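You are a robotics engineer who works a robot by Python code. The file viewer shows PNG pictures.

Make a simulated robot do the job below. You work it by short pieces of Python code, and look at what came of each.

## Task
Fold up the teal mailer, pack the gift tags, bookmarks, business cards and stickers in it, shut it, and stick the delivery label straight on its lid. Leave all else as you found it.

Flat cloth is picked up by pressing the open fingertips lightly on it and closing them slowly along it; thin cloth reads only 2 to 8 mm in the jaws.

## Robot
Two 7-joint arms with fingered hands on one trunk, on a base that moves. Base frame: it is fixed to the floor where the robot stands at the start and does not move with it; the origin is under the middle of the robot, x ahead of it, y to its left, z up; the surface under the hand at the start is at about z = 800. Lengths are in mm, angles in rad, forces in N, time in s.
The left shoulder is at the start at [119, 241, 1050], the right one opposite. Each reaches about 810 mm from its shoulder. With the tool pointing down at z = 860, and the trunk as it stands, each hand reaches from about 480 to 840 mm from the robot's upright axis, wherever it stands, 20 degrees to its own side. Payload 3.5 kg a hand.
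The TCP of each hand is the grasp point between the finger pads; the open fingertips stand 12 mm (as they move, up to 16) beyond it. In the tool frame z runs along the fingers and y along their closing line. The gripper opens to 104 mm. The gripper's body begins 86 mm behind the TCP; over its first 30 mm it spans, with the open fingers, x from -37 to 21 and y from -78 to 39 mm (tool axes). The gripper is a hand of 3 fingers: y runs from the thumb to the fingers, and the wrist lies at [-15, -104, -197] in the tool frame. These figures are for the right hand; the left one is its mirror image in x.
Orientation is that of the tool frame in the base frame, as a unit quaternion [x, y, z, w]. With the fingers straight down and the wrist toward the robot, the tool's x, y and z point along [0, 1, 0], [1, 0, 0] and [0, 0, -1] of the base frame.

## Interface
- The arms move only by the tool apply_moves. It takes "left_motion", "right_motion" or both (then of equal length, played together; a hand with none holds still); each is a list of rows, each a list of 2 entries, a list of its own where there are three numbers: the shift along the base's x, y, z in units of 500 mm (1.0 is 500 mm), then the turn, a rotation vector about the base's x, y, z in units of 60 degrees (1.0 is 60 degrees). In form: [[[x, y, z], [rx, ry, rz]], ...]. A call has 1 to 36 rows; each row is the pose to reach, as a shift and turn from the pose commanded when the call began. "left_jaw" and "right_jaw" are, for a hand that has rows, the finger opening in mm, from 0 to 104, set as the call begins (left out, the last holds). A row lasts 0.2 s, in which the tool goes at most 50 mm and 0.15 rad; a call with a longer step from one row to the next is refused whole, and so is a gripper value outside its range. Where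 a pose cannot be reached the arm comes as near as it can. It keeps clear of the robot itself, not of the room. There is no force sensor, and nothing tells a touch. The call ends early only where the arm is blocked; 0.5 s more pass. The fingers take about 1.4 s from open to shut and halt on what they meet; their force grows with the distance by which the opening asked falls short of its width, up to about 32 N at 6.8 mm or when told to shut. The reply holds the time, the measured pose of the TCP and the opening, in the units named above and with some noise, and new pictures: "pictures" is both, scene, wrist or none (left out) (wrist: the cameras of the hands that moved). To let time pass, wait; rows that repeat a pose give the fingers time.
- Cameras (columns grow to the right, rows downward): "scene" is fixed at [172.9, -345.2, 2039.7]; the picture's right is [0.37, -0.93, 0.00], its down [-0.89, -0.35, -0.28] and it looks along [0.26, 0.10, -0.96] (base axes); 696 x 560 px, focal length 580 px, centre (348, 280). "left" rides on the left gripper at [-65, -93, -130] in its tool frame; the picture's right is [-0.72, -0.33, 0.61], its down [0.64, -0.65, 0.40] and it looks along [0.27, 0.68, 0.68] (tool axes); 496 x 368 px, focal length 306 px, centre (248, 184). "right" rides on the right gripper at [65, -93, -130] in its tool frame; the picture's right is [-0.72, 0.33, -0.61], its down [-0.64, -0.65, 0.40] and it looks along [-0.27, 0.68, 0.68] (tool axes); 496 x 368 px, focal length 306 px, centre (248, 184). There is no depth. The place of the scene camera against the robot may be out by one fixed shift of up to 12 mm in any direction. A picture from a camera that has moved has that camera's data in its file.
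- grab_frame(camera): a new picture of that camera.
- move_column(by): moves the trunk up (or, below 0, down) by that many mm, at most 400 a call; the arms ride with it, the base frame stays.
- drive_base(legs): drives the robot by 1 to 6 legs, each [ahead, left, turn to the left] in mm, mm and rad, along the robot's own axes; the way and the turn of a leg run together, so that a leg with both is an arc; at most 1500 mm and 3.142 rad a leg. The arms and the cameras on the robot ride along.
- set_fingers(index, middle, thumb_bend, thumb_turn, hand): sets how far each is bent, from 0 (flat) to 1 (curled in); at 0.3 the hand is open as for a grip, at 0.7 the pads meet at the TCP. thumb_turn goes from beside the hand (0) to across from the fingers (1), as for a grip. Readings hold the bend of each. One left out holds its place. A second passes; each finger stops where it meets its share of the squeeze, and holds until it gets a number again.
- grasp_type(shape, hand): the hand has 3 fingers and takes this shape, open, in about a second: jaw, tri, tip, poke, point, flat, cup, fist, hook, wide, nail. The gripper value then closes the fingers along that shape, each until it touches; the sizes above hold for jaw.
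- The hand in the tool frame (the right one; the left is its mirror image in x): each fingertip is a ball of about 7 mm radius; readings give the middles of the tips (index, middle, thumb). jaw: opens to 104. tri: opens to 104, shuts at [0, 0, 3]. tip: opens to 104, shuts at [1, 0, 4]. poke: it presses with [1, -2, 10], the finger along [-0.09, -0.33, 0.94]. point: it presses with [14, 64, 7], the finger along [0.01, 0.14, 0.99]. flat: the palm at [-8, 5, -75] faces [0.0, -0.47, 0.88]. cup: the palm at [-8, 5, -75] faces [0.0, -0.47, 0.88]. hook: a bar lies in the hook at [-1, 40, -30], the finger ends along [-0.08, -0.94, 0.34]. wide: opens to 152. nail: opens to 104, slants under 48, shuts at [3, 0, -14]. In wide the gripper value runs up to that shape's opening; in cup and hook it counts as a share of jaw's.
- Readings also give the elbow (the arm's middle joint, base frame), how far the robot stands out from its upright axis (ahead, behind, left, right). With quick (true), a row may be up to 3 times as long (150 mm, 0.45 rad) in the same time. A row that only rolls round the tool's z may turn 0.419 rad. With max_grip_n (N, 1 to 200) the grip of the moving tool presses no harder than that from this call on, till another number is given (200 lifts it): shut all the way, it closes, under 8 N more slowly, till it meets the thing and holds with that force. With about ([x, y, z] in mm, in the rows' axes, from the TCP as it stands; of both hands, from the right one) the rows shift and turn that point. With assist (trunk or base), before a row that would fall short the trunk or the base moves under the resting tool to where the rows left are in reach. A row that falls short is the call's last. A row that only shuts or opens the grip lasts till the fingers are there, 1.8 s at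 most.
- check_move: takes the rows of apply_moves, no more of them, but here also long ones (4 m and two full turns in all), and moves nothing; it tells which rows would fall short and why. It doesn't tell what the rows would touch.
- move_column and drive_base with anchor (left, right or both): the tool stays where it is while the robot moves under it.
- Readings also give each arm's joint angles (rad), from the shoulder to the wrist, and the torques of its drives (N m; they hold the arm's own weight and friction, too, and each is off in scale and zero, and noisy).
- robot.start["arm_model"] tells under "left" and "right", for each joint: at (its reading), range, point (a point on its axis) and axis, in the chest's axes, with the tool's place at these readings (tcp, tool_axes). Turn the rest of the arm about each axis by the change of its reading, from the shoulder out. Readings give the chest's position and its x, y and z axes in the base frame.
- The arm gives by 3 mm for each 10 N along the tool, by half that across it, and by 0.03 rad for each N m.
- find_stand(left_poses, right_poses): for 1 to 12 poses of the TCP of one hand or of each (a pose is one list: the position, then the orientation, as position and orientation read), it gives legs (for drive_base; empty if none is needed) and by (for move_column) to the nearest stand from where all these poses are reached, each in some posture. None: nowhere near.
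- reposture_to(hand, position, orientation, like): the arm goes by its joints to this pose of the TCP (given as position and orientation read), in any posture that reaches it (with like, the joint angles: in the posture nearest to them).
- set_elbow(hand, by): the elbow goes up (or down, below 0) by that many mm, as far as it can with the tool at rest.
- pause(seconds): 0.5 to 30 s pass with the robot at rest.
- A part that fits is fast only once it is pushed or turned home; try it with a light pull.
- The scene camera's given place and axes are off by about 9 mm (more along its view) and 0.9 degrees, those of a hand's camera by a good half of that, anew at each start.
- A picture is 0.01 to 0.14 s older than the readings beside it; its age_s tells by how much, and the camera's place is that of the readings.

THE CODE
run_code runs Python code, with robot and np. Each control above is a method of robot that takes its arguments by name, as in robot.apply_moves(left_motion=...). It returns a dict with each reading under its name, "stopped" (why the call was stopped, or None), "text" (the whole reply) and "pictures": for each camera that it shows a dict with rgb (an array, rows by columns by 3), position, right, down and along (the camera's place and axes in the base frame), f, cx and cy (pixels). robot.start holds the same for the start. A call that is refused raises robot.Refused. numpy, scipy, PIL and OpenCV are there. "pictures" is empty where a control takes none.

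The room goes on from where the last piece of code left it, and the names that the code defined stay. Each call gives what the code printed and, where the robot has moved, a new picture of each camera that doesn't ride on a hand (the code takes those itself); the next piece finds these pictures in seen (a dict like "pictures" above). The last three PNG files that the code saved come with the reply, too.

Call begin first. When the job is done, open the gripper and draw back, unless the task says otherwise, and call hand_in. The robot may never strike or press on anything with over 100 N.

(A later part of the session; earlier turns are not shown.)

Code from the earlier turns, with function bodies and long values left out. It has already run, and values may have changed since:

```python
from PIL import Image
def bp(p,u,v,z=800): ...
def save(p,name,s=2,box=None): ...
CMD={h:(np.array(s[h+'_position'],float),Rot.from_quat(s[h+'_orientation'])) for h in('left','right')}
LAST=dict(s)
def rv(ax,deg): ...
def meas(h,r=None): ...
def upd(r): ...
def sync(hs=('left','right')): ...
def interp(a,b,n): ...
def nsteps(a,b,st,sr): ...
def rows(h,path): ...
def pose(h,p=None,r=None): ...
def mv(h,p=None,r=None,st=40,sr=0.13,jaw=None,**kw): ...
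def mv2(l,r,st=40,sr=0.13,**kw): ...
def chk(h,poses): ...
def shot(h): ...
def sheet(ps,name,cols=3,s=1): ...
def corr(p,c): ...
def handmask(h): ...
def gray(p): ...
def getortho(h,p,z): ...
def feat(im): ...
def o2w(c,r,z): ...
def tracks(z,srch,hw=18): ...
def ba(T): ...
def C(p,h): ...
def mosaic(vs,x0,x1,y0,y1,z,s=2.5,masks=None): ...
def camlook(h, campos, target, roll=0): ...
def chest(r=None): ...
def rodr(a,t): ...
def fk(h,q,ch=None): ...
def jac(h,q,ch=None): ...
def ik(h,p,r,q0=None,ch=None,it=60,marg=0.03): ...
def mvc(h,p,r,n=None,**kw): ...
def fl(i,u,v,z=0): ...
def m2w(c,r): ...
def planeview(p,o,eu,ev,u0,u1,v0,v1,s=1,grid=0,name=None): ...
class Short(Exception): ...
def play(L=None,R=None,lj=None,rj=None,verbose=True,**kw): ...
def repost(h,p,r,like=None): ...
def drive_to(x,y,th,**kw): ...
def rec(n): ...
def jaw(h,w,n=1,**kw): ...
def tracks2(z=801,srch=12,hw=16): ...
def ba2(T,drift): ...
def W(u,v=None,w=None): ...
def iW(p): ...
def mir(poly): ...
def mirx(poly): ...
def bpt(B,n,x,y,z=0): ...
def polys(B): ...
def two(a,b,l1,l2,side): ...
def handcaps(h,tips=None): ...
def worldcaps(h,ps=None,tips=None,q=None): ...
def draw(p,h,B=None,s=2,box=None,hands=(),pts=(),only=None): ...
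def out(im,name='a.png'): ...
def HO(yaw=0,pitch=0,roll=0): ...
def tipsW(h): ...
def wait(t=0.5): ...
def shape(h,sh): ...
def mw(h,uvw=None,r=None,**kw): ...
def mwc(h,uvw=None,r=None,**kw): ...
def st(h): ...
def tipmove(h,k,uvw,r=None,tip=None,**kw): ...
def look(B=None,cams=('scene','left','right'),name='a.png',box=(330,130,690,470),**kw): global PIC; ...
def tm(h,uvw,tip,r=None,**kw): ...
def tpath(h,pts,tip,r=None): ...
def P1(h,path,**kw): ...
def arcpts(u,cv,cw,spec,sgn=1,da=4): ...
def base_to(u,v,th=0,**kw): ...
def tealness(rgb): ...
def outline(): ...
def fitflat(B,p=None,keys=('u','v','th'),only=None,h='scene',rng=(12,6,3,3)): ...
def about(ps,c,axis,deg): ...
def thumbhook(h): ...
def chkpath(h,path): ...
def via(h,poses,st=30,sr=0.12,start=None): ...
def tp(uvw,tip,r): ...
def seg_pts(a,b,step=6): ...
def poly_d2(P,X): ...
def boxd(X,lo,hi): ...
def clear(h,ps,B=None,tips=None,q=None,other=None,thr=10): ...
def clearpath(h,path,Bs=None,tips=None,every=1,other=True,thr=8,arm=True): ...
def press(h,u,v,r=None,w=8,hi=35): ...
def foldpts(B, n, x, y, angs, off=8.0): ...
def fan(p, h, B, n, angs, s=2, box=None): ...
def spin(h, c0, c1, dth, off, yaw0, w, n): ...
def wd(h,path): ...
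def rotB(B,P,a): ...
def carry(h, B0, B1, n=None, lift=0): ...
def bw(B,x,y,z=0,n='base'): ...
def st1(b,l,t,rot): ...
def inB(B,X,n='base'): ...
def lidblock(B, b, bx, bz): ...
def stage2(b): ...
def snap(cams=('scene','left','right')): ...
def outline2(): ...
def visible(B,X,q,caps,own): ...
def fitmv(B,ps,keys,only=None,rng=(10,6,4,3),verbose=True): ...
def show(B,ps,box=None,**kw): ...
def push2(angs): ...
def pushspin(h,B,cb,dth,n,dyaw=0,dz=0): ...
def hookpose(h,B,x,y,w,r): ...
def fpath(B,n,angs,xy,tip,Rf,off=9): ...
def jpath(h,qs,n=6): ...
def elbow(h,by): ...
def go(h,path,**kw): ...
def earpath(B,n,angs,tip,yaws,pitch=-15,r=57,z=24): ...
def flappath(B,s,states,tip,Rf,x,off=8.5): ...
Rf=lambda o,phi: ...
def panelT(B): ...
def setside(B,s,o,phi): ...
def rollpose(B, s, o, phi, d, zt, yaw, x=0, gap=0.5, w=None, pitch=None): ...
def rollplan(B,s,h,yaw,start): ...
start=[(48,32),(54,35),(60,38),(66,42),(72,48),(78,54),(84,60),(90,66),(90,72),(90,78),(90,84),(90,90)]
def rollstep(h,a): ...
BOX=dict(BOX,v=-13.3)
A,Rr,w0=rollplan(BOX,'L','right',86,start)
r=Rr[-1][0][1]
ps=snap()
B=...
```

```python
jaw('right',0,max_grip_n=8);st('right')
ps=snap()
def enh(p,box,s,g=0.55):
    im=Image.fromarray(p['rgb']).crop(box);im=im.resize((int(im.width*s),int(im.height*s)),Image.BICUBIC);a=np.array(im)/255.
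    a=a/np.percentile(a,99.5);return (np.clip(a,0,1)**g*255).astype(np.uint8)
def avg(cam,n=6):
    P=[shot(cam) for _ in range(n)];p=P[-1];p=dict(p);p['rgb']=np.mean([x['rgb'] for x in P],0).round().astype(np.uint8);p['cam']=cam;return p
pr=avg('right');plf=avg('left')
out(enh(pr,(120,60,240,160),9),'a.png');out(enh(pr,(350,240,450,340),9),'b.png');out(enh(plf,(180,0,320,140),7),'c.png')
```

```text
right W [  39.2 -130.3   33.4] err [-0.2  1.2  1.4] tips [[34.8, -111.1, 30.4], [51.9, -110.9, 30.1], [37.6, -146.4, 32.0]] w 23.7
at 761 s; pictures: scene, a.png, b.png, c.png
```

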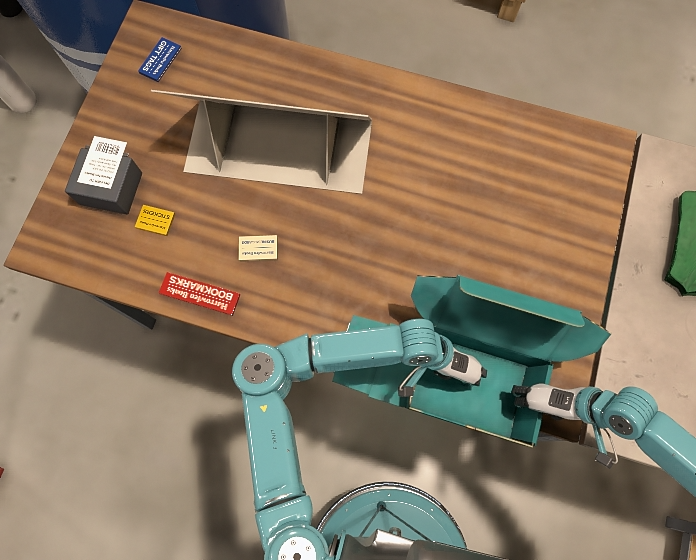

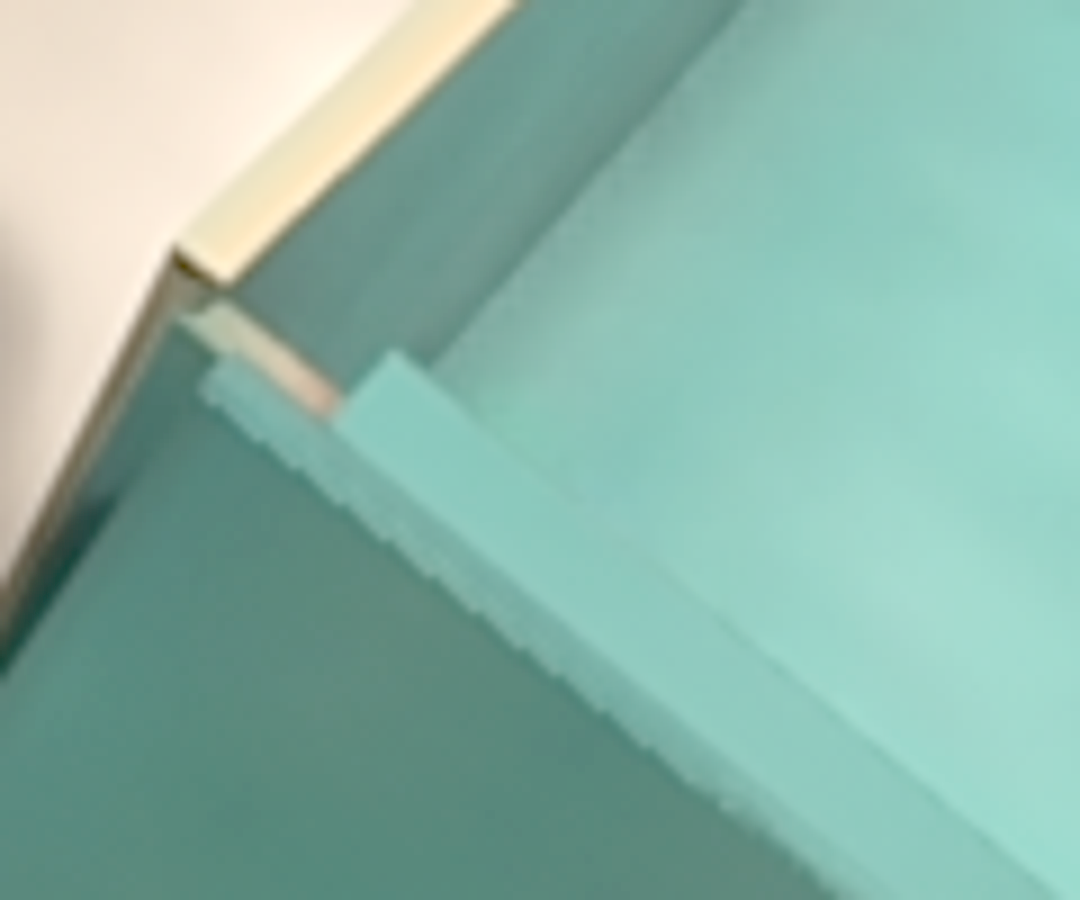

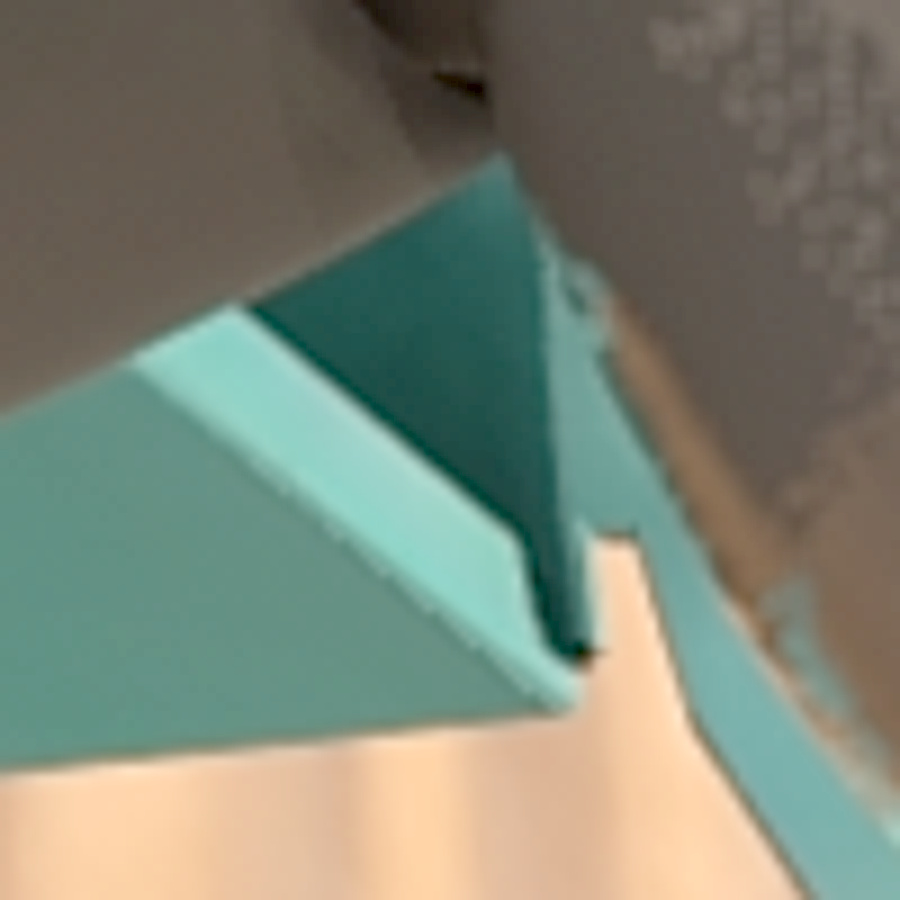

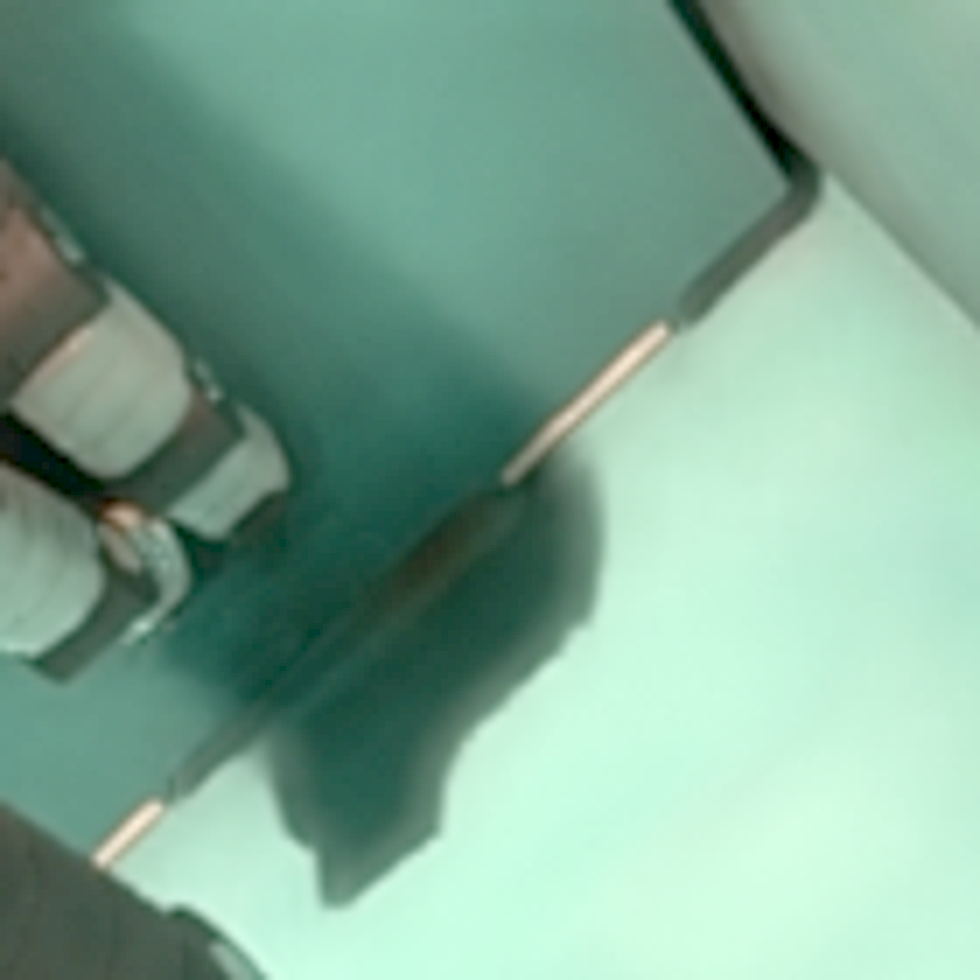

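```python
Bm=dict(BOX,u=41.8,v=-13.3)
def onplane(p,u,v,B,axis,val):
    q=C(p,p['cam']);d=q['along']+q['right']*(u-q['cx'])/q['f']+q['down']*(v-q['cy'])/q['f']
    o=inB(B,q['position']);dd=inB(B,q['position']+d)-o;t=(val-o[axis])/dd[axis];return (o+t*dd).round(1)
print('cam',inB(Bm,C(pr,'right')['position']),inB(Bm,C(plf,'left')['position']))
for nm,(a,b),x in (('spine outer',(550,655),-78),('spine inner',(515,535),-78),('wall top out',(570,712),-81),('wall top in',(585,680),-81)):
    print(nm,onplane(pr,350+a/9,240+b/9,Bm,0,x))
for nm,(a,b),x in (('spine outer',(330,425),78),('spine inner',(392,348),78),('wall top out',(200,390),81),('wall top in',(232,355),81)):
    print(nm,onplane(pr,120+a/9,60+b/9,Bm,0,x),onplane(pr,120+a/9,60+b/9,Bm,2,80))
for nm,(a,b) in (('bead a',(665,328)),('bead b',(508,478)),('bead c',(160,803)),('corner',(785,190)),('shadow corner',(820,195))):
    print(nm,[onplane(plf,180+a/7,b/7,Bm,2,z) for z in (1.25,4,8)])
```

```text
cam [ 72.1 203.7 160.7] [  60.  -140.6  145.8]
spine outer [-78.  123.   81.6]
spine inner [-78.  115.6  80.2]
wall top out [-81.  124.8  80.9]
wall top in [-81.  123.   81.9]
spine outer [ 78.  102.4  61. ] [ 76.9 121.7  80. ]
spine inner [78.  99.1 64.4] [ 77. 116.  80.]
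wall top out [ 81.  125.7  81.1] [ 81.1 124.6  80. ]
wall top in [ 81.  123.5  81.4] [ 81.2 122.1  80. ]
bead a [array([54.9, 98.8,  1.2]), array([55. , 94.3,  4. ]), array([55.2, 87.6,  8. ])]
bead b [array([29.9, 98.5,  1.2]), array([30.5, 93.9,  4. ]), array([31.3, 87.3,  8. ])]
bead c [array([-31.6,  99. ,   1.2]), array([-29.8,  94.4,   4. ]), array([-27.3,  87.8,   8. ])]
corner [array([ 74.7, 102.8,   1.2]), array([74.4, 98.1,  4. ]), array([74. , 91.4,  8. ])]
shadow corner [array([77. , 96.8,  1.2]), array([76.7, 92.3,  4. ]), array([76.2, 85.7,  8. ])]
at 761 s; pictures: none, as the robot has not moved
```

```python
Bm=dict(BOX,u=41.8,v=-13.3)
a0=rollpose(Bm,'L',90,157,52,28,86,gap=1.5);a1=rollpose(Bm,'L',90,157,67,17,86,gap=1.5)
print(iW(a0[0][0]),a0[1:3],iW(a1[0][0]),a1[1:3])
mw('right',iW(a0[0][0]),a0[0][1],verbose=False,jaw=a1[1]);st('right')
ps=snap();save(ps[1],'b.png',4,(60,0,330,160))
a1=rollpose(Bm,'L',90,157,67,17,86,gap=1.5,w=a1[1],pitch=3)
mw('right',iW(a1[0][0]),a1[0][1],verbose=False,st=4);st('right')
ps=snap();save(ps[1],'c.png',4,(60,0,330,160));save(ps[2],'a.png',2)
```

```text
[  39.1 -127.5   36.3] (np.float64(29.532154314353065), np.float64(-8.55936828612272)) [  38.9 -124.3   23.9] (np.float64(35.04451059237069), np.float64(-4.336102681607746))
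right W [  40.1 -127.2   34.5] err [ 1.   0.2 -1.8] tips [[36.4, -102.2, 34.2], [53.1, -102.4, 33.6], [38.5, -147.8, 28.6]] w 33.0
right W [  39.3 -121.8   26.1] err [ 0.4  2.  -0.9] tips [[35.7, -97.3, 20.9], [52.0, -97.8, 20.3], [37.0, -148.1, 24.3]] w 34.8
at 763 s; pictures: scene, b.png, c.png, a.png
```

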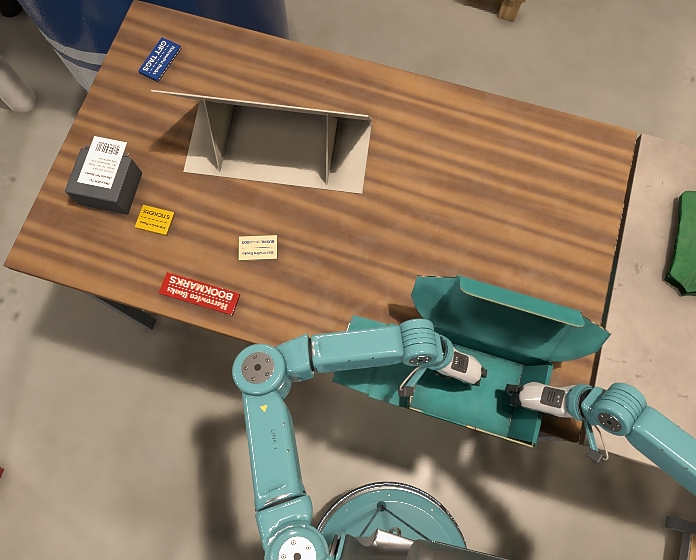

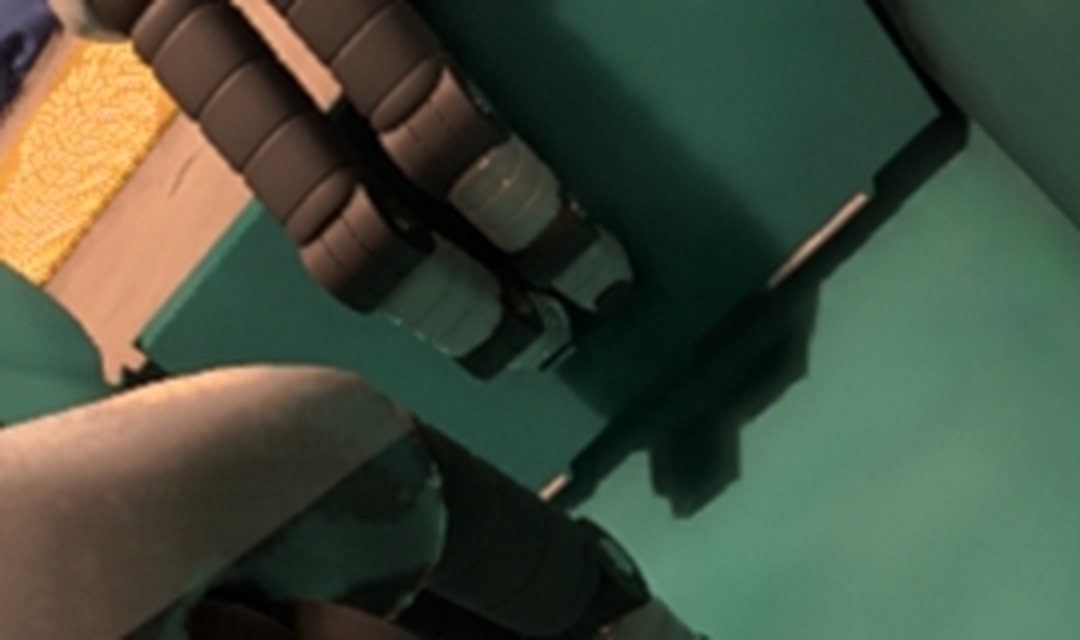

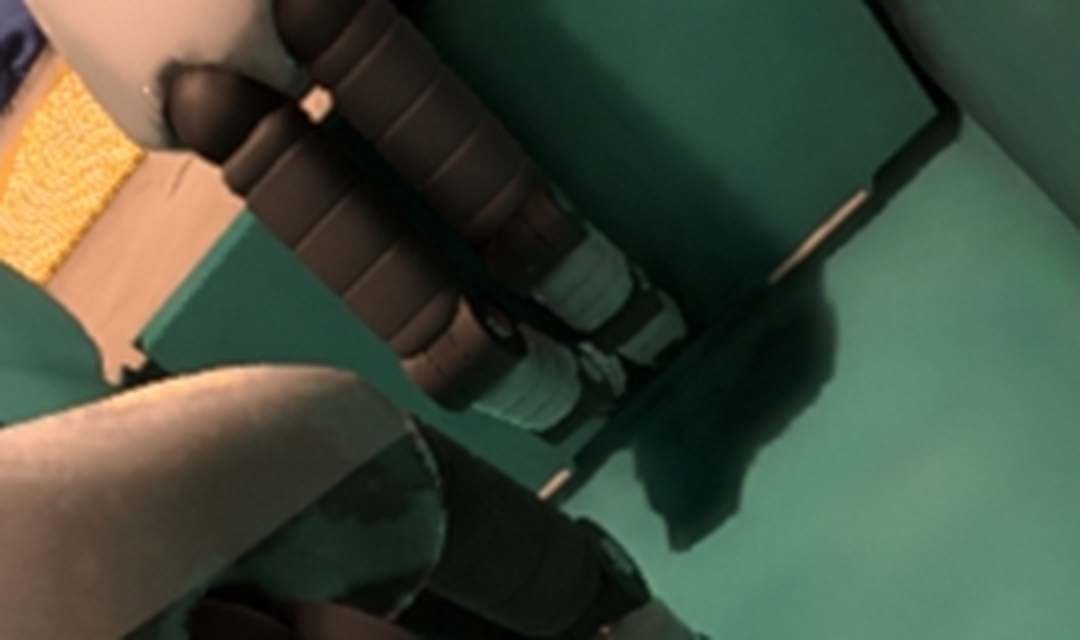

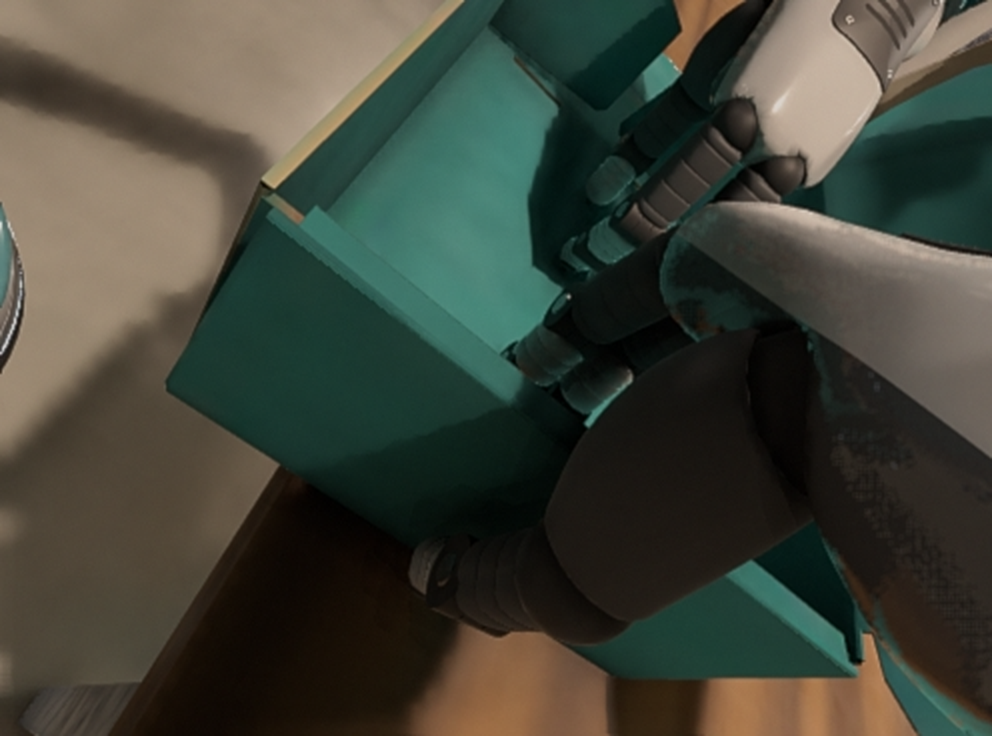

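```python
r=CMD['right'][1]
mw('right',[39,-123.5,22],r,verbose=False,st=3);st('right')
mw('right',[39,-127.5,21.5],r,verbose=False,st=3);st('right')
jaw('right',0,max_grip_n=14);st('right')
jaw('right',0,max_grip_n=200);st('right')
ps=snap();save(ps[1],'b.png',4,(60,0,330,160))
```

```text
right W [  39.1 -122.1   20.5] err [ 0.1  1.4 -1.5] tips [[35.4, -97.6, 15.4], [52.1, -98.0, 16.1], [37.5, -146.7, 18.8]] w 35.8
right W [  38.6 -125.9   21.5] err [-0.4  1.6  0. ] tips [[34.2, -101.2, 16.6], [51.0, -101.4, 16.6], [37.0, -150.4, 19.8]] w 35.7
right W [  40.3 -126.9   20.5] err [ 1.3  0.6 -1. ] tips [[35.9, -105.0, 16.9], [52.6, -104.9, 15.6], [38.9, -145.0, 18.9]] w 28.0
right W [  39.5 -131.1   19.4] err [ 0.5 -3.6 -2.1] tips [[34.6, -122.7, 17.9], [51.6, -119.6, 18.9], [37.8, -140.7, 20.4]] w 19.3
at 767 s; pictures: scene, b.png
```

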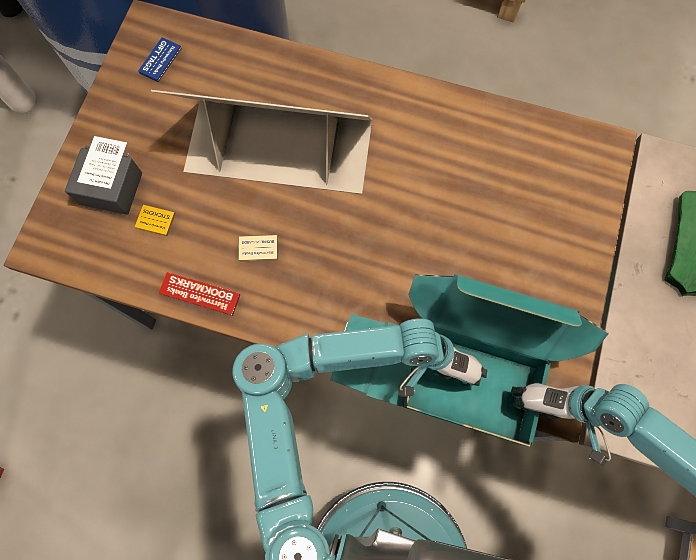

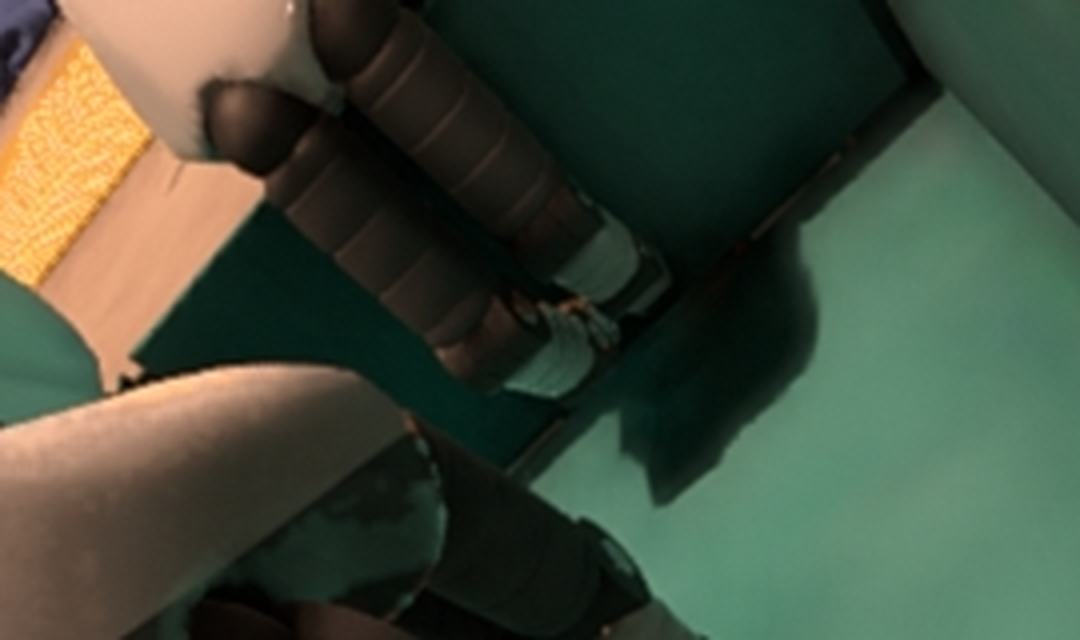

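```python
mw('right',[39.5,-131.5,20],r,verbose=False,st=3);wait(0.5);st('right')
jaw('right',40);st('right')
go('right',via('right',[(W(39.5,-131.5,110),r),(W(30,-190,140),HO(80,-5))],st=20))
ps=snap();B=fitmv(dict(setside(Bm,'L',90,180),v=-9,eFL=90,eBL=90),ps,('u','v','th','oL','pL','front','back','lid'));show(B,ps)
plf=avg('left');out(enh(plf,(160,0,320,140),7),'c.png')
```

```text
right W [  39.7 -131.6   19.7] err [ 0.2 -0.1 -0.3] tips [[34.0, -121.2, 16.8], [51.9, -121.2, 17.9], [37.9, -139.1, 19.0]] w 14.5
right W [  40.2 -130.2   20.3] err [0.7 1.3 0.3] tips [[36.5, -102.8, 15.5], [53.1, -104.8, 14.8], [38.3, -157.8, 18.3]] w 39.7
right [ 368.4 -723.8  940.3] err [-0.6  1.5  0.3] roterr [-0.1 -0.2  0. ] w 39.6
   q [2.054, 1.115, -1.639, 2.004, 2.105, -1.018, -0.606] elbow [-172.8 -508.9  304.9]
fit {'u': 41.8, 'v': -7.0, 'th': 179.2, 'oL': 81.5, 'pL': 171.7, 'front': 89.9, 'back': 84.5, 'lid': -19.3} n [217, 35, 154] med 0.55
at 772 s; pictures: scene, a.png, s.png, c.png
```

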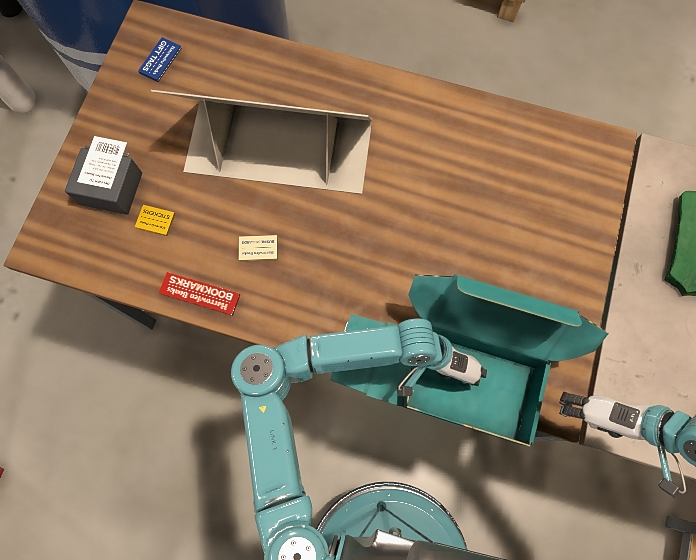

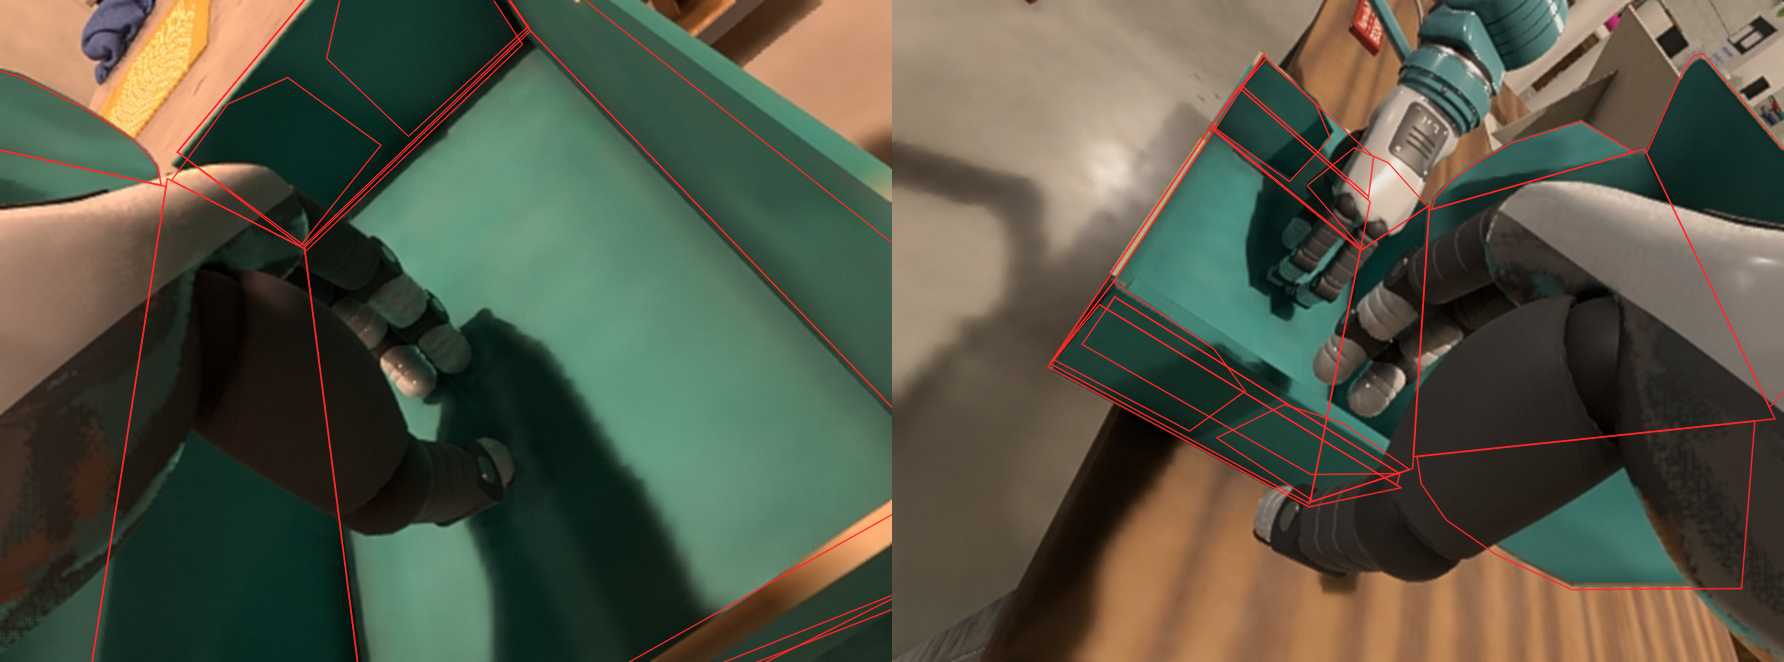

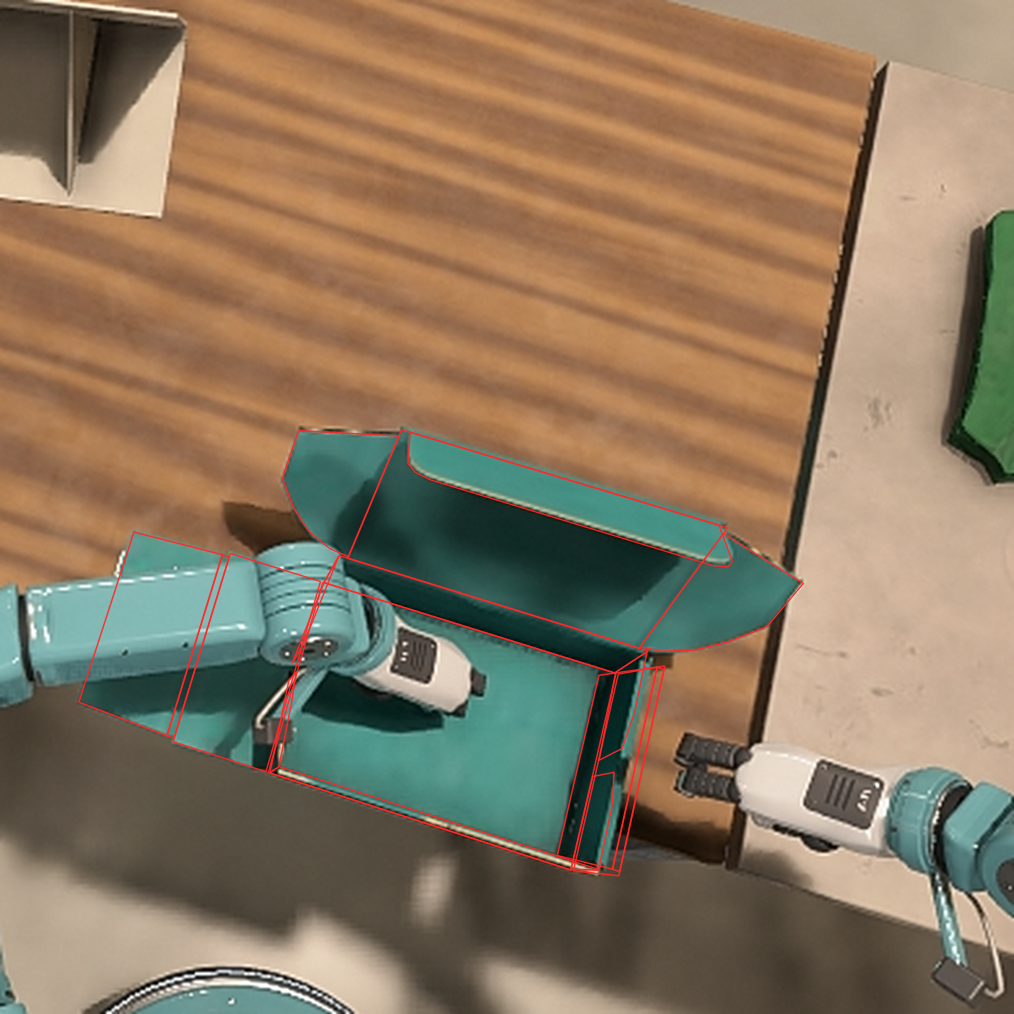

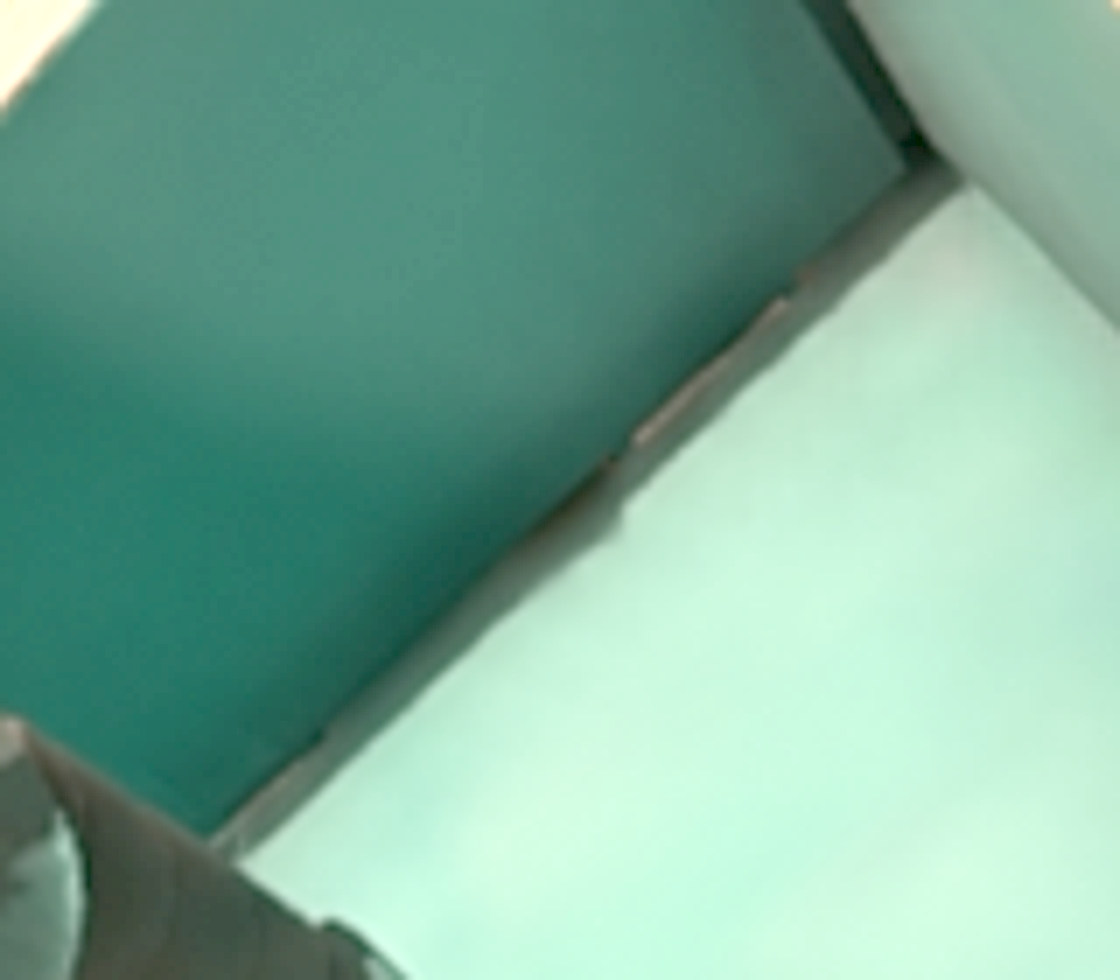

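```python
BOX=dict(setside(B,'L',90,180),front=87)
pl=via('left',[(W(55,35,40),HO(-85,0)),(W(50,50,125),HO(-85,0)),(W(35,220,130),HO(-80,-8)),(W(0,340,90),HO(-75,-18))],st=25)
clearpath('left',pl[1:],BOX);go('left',pl)
shape('left','flat')
pr=via('right',[(W(50,-65,135),HO(85,0)),(W(55,-50,40),HO(85,0))],st=25)
clearpath('right',pr,BOX);go('right',pr)
press('right',55,-50,HO(85,0),w=4)
print(LAST['left_fingertips'])
ps=snap();B=fitmv(BOX,ps,('u','v','th','front','back','lid','eFR','eBR'));show(B,ps)
```

```text
left clear: {}
left [ 283.5 -199.2  888.5] err [ 1.2  2.4 -1.5] roterr [ 0.1 -0.1 -0.1] w 38.6
   q [1.278, 1.6, -1.103, 1.815, 2.499, -1.124, -1.363] elbow [-304.3  536.4  269.3]
right clear: {}
right [ 378.  -580.6  840.3] err [-0.9  2.8  0.3] roterr [-0.   0.2 -0.3] w 39.6
   q [1.965, 0.6, -1.824, 1.829, 1.873, -0.757, -0.396] elbow [ -63.7 -399.9  290.9]
right W [ 55.5 -47.5  14.2] err [ 0.5  2.5 10.2] tips [[51.5, -20.9, 10.6], [69.4, -22.3, 10.3], [53.1, -76.6, 11.0]] w 41.2
[[-12.1, 95.7, -25.4], [10.3, 106.0, -20.0], [-40.8, 56.3, -47.0]]
fit {'u': 43.1, 'v': -7.3, 'th': 179.5, 'front': 88.7, 'back': 87.0, 'lid': -22.7, 'eFR': 84.2, 'eBR': 82.9} n [265, 230, 52] med 0.79
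at 783 s; pictures: scene, a.png, s.png
```

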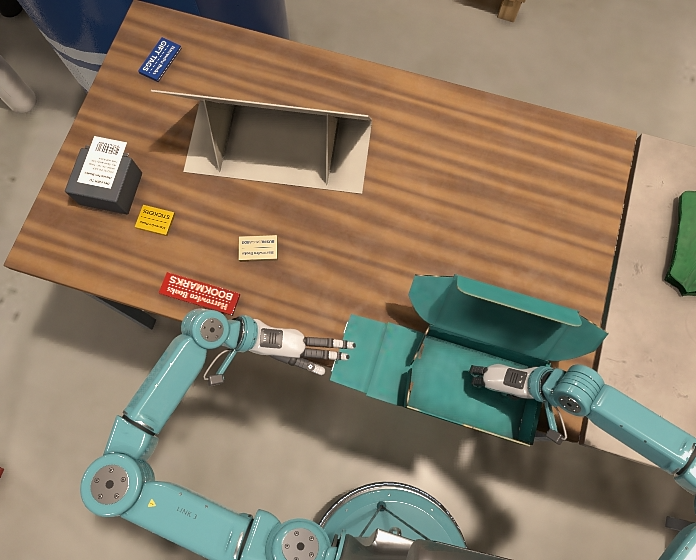

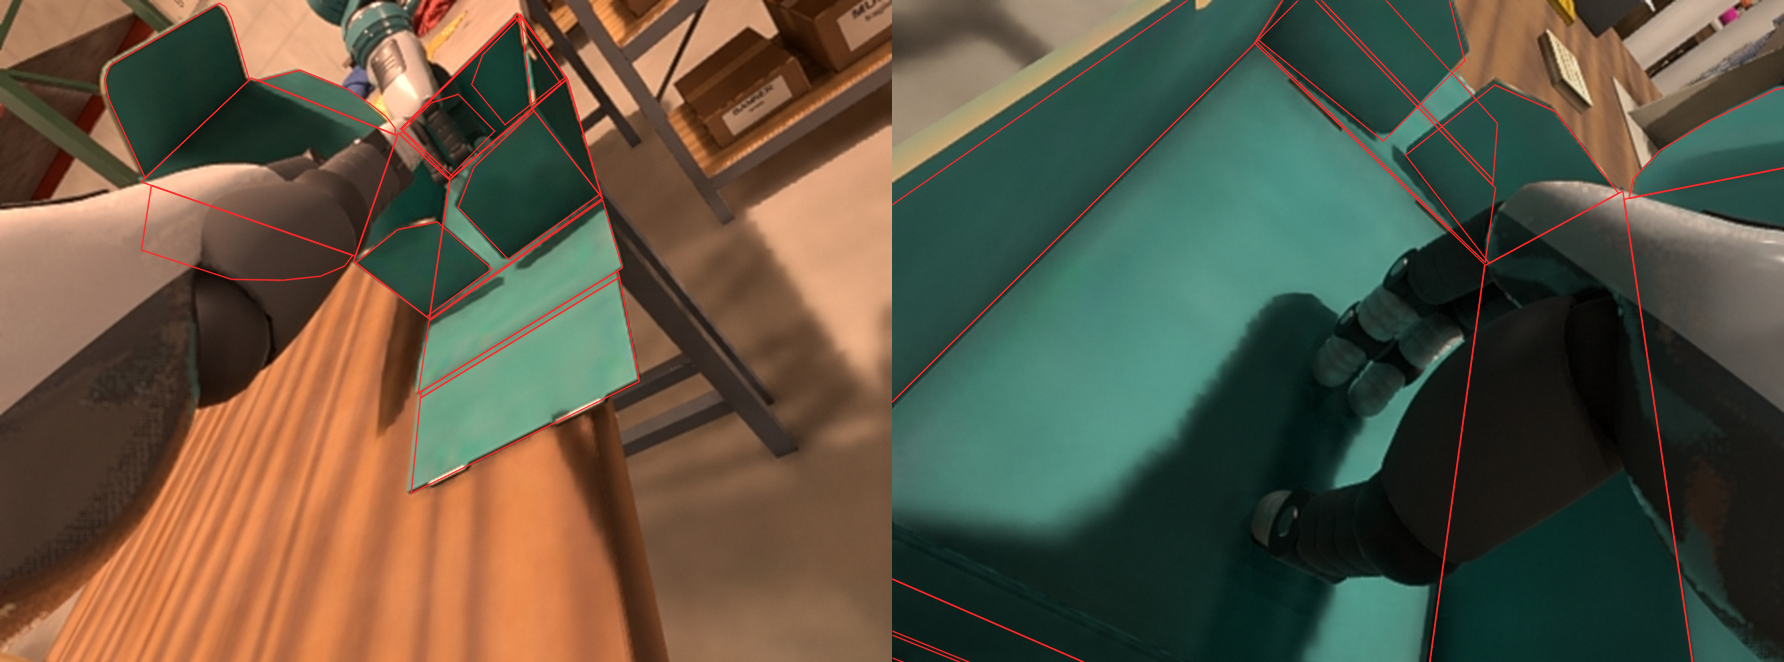

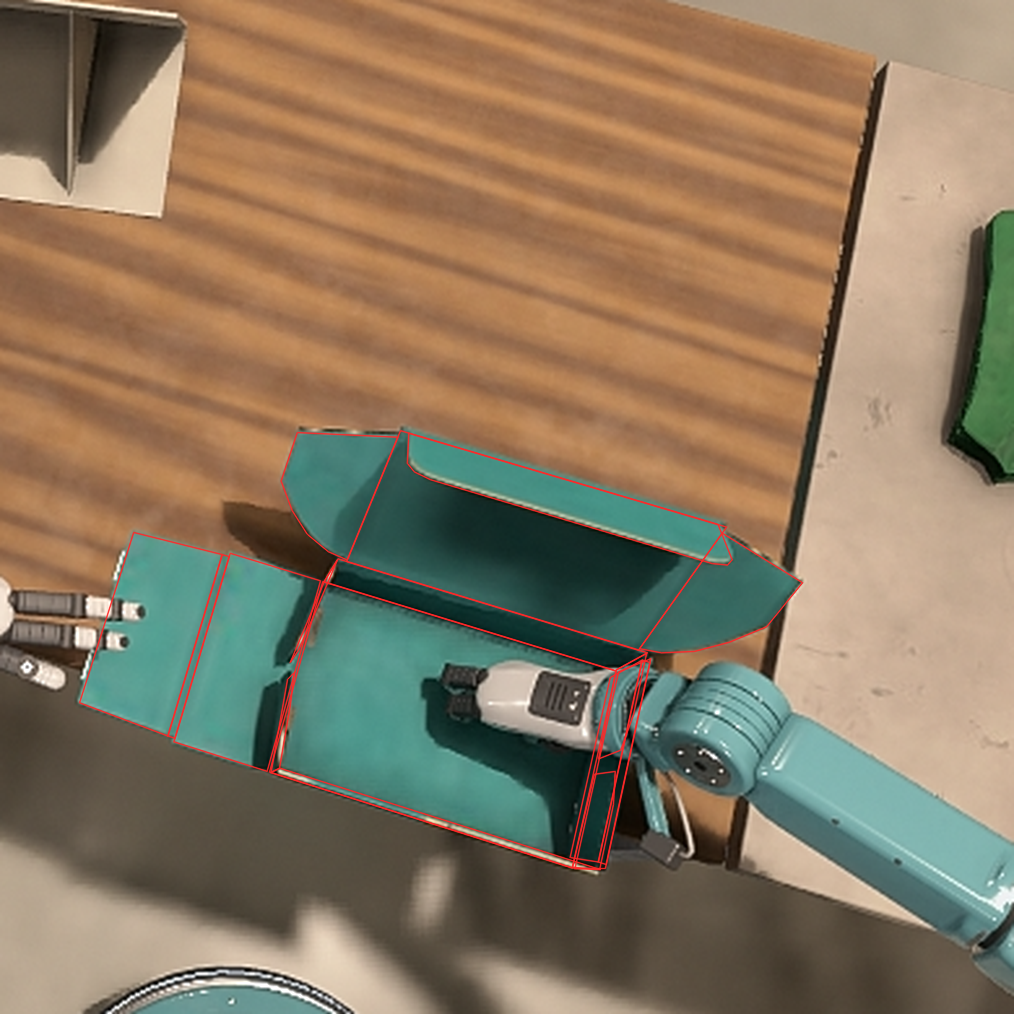

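```python
q=C(ps[1],'left')
for px in [(604,400),(640,655),(612,400),(668,655)]: print(iW(bp(q,px[0]/1.8,px[1]/1.8,800)))
BOX=dict(B,u=42.3,th=179.3)
FTL=np.array(LAST['left_fingertips'][1]);RfL=lambda o,phi:HO(-75,-18)
S1=[(o,min(12,max(0,o*12/27)),54) for o in np.arange(-4,91,5.5)]+[(90,p,55) for p in (16,23,30,37,44,51,58,65,72,79,86)]
pL,BsL=flappath(BOX,'R',S1,FTL,RfL,lambda o,phi:np.interp(o,[10,60],[61,50]))
t0=iW(pL[0][0]+pL[0][1].apply(FTL));print(t0,bw(BOX,75,-264,0,'iR'))
r=pL[0][1]
pre=via('left',[tp([t0[0]-15,t0[1]+70,60],FTL,r),tp([t0[0]-8,t0[1]+50,t0[2]],FTL,r),tp([t0[0],t0[1]+20,t0[2]],FTL,r),pL[0]],st=20)
clearpath('left',pre,BOX);clearpath('left',pL,BsL);print(wd('left',pre+pL),chkpath('left',pre),chkpath('left',pre[-3:]+pL))
```

```text
[ -9.4 278.8   0. ]
[ -4.2 386.2   0. ]
[-13.3 281.    0. ]
[-13.6 388.    0. ]
[-15.5 256.5 -16.6] [-29.5 257.6   1.5]
left clear: {'f1tip-iR': (0.8, 13), 'f0tip-iR': (6.7, 13), 'f1tip-table': (8.0, 12)}
left clear: {'f1tip-iR': (-7.3, 0), 'f0tip-iR': (2.5, 28), 'f1tip-table': (8.0, 0)}
(277, 440) True True
at 783 s; pictures: scene
```

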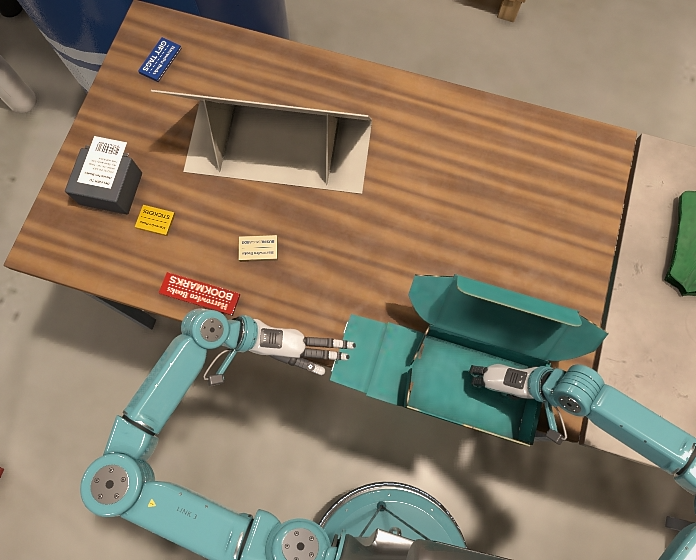

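```python
pts=[W(0,v,0) for v in range(280,400,20)]+[W(-10,v,0) for v in range(280,400,20)]
out(draw(ps[1],'left',BOX,6,(280,180,400,368),pts=pts),'a.png')
```

```text
at 783 s; pictures: a.png
```

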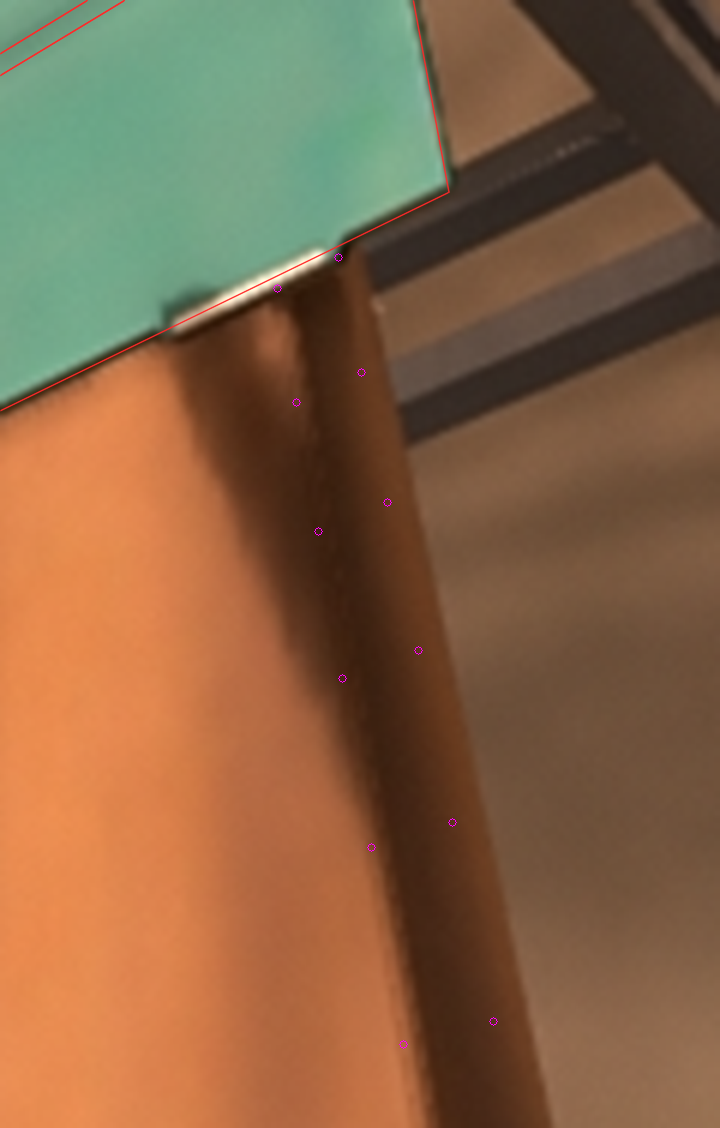

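```python
pL,BsL=flappath(BOX,'R',S1,FTL,RfL,lambda o,phi:np.interp(o,[10,60],[62.5,50]))
t0=iW(pL[0][0]+pL[0][1].apply(FTL))
pre=via('left',[tp([t0[0]-15,t0[1]+70,60],FTL,r),tp([t0[0]-8,t0[1]+50,t0[2]],FTL,r),tp([t0[0],t0[1]+20,t0[2]],FTL,r),pL[0]],st=20)
go('left',pre);st('left')
go('left',pL[1:10]);st('left')
ps=snap();B=fitmv(BsL[9],ps,('u','v','th','oR','pR','front','back','lid'));show(B,ps);print(S1[9])
```

```text
left [ 229.8 -201.8  731.8] err [-0.8  0.1  0.2] roterr [ 0.  -0.3 -0.1] w 96.0
   q [1.061, 1.583, -1.419, 1.791, 2.672, -0.85, -1.895] elbow [-305.6  531.8  250.3]
left W [-52.2 345.4 -68.2] err [-0.8  0.2  0.2] tips [[-42.8, 261.9, -14.4], [-16.7, 256.4, -17.2], [-81.9, 297.2, -6.2]] w 96.0
left [ 241.  -243.6  851.4] err [-2.5 -0.3  0.4] roterr [ 0.3 -0.4 -0.2] w 96.0
   q [1.288, 1.703, -1.278, 2.061, 2.499, -0.906, -1.415] elbow [-333.1  533.   276.6]
left W [-45.5 302.6  51.4] err [-2.5 -0.   0.4] tips [[-36.4, 218.9, 104.9], [-11.4, 215.2, 99.2], [-75.5, 254.3, 113.1]] w 96.0
fit {'u': 42.6, 'v': -7.9, 'th': 179.4, 'oR': 46.7, 'pR': 8.3, 'front': 88.8, 'back': 86.4, 'lid': -22.0} n [272, 117, 60] med 0.75
(np.float64(45.5), 12, 54)
at 790 s; pictures: scene, a.png, s.png
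```

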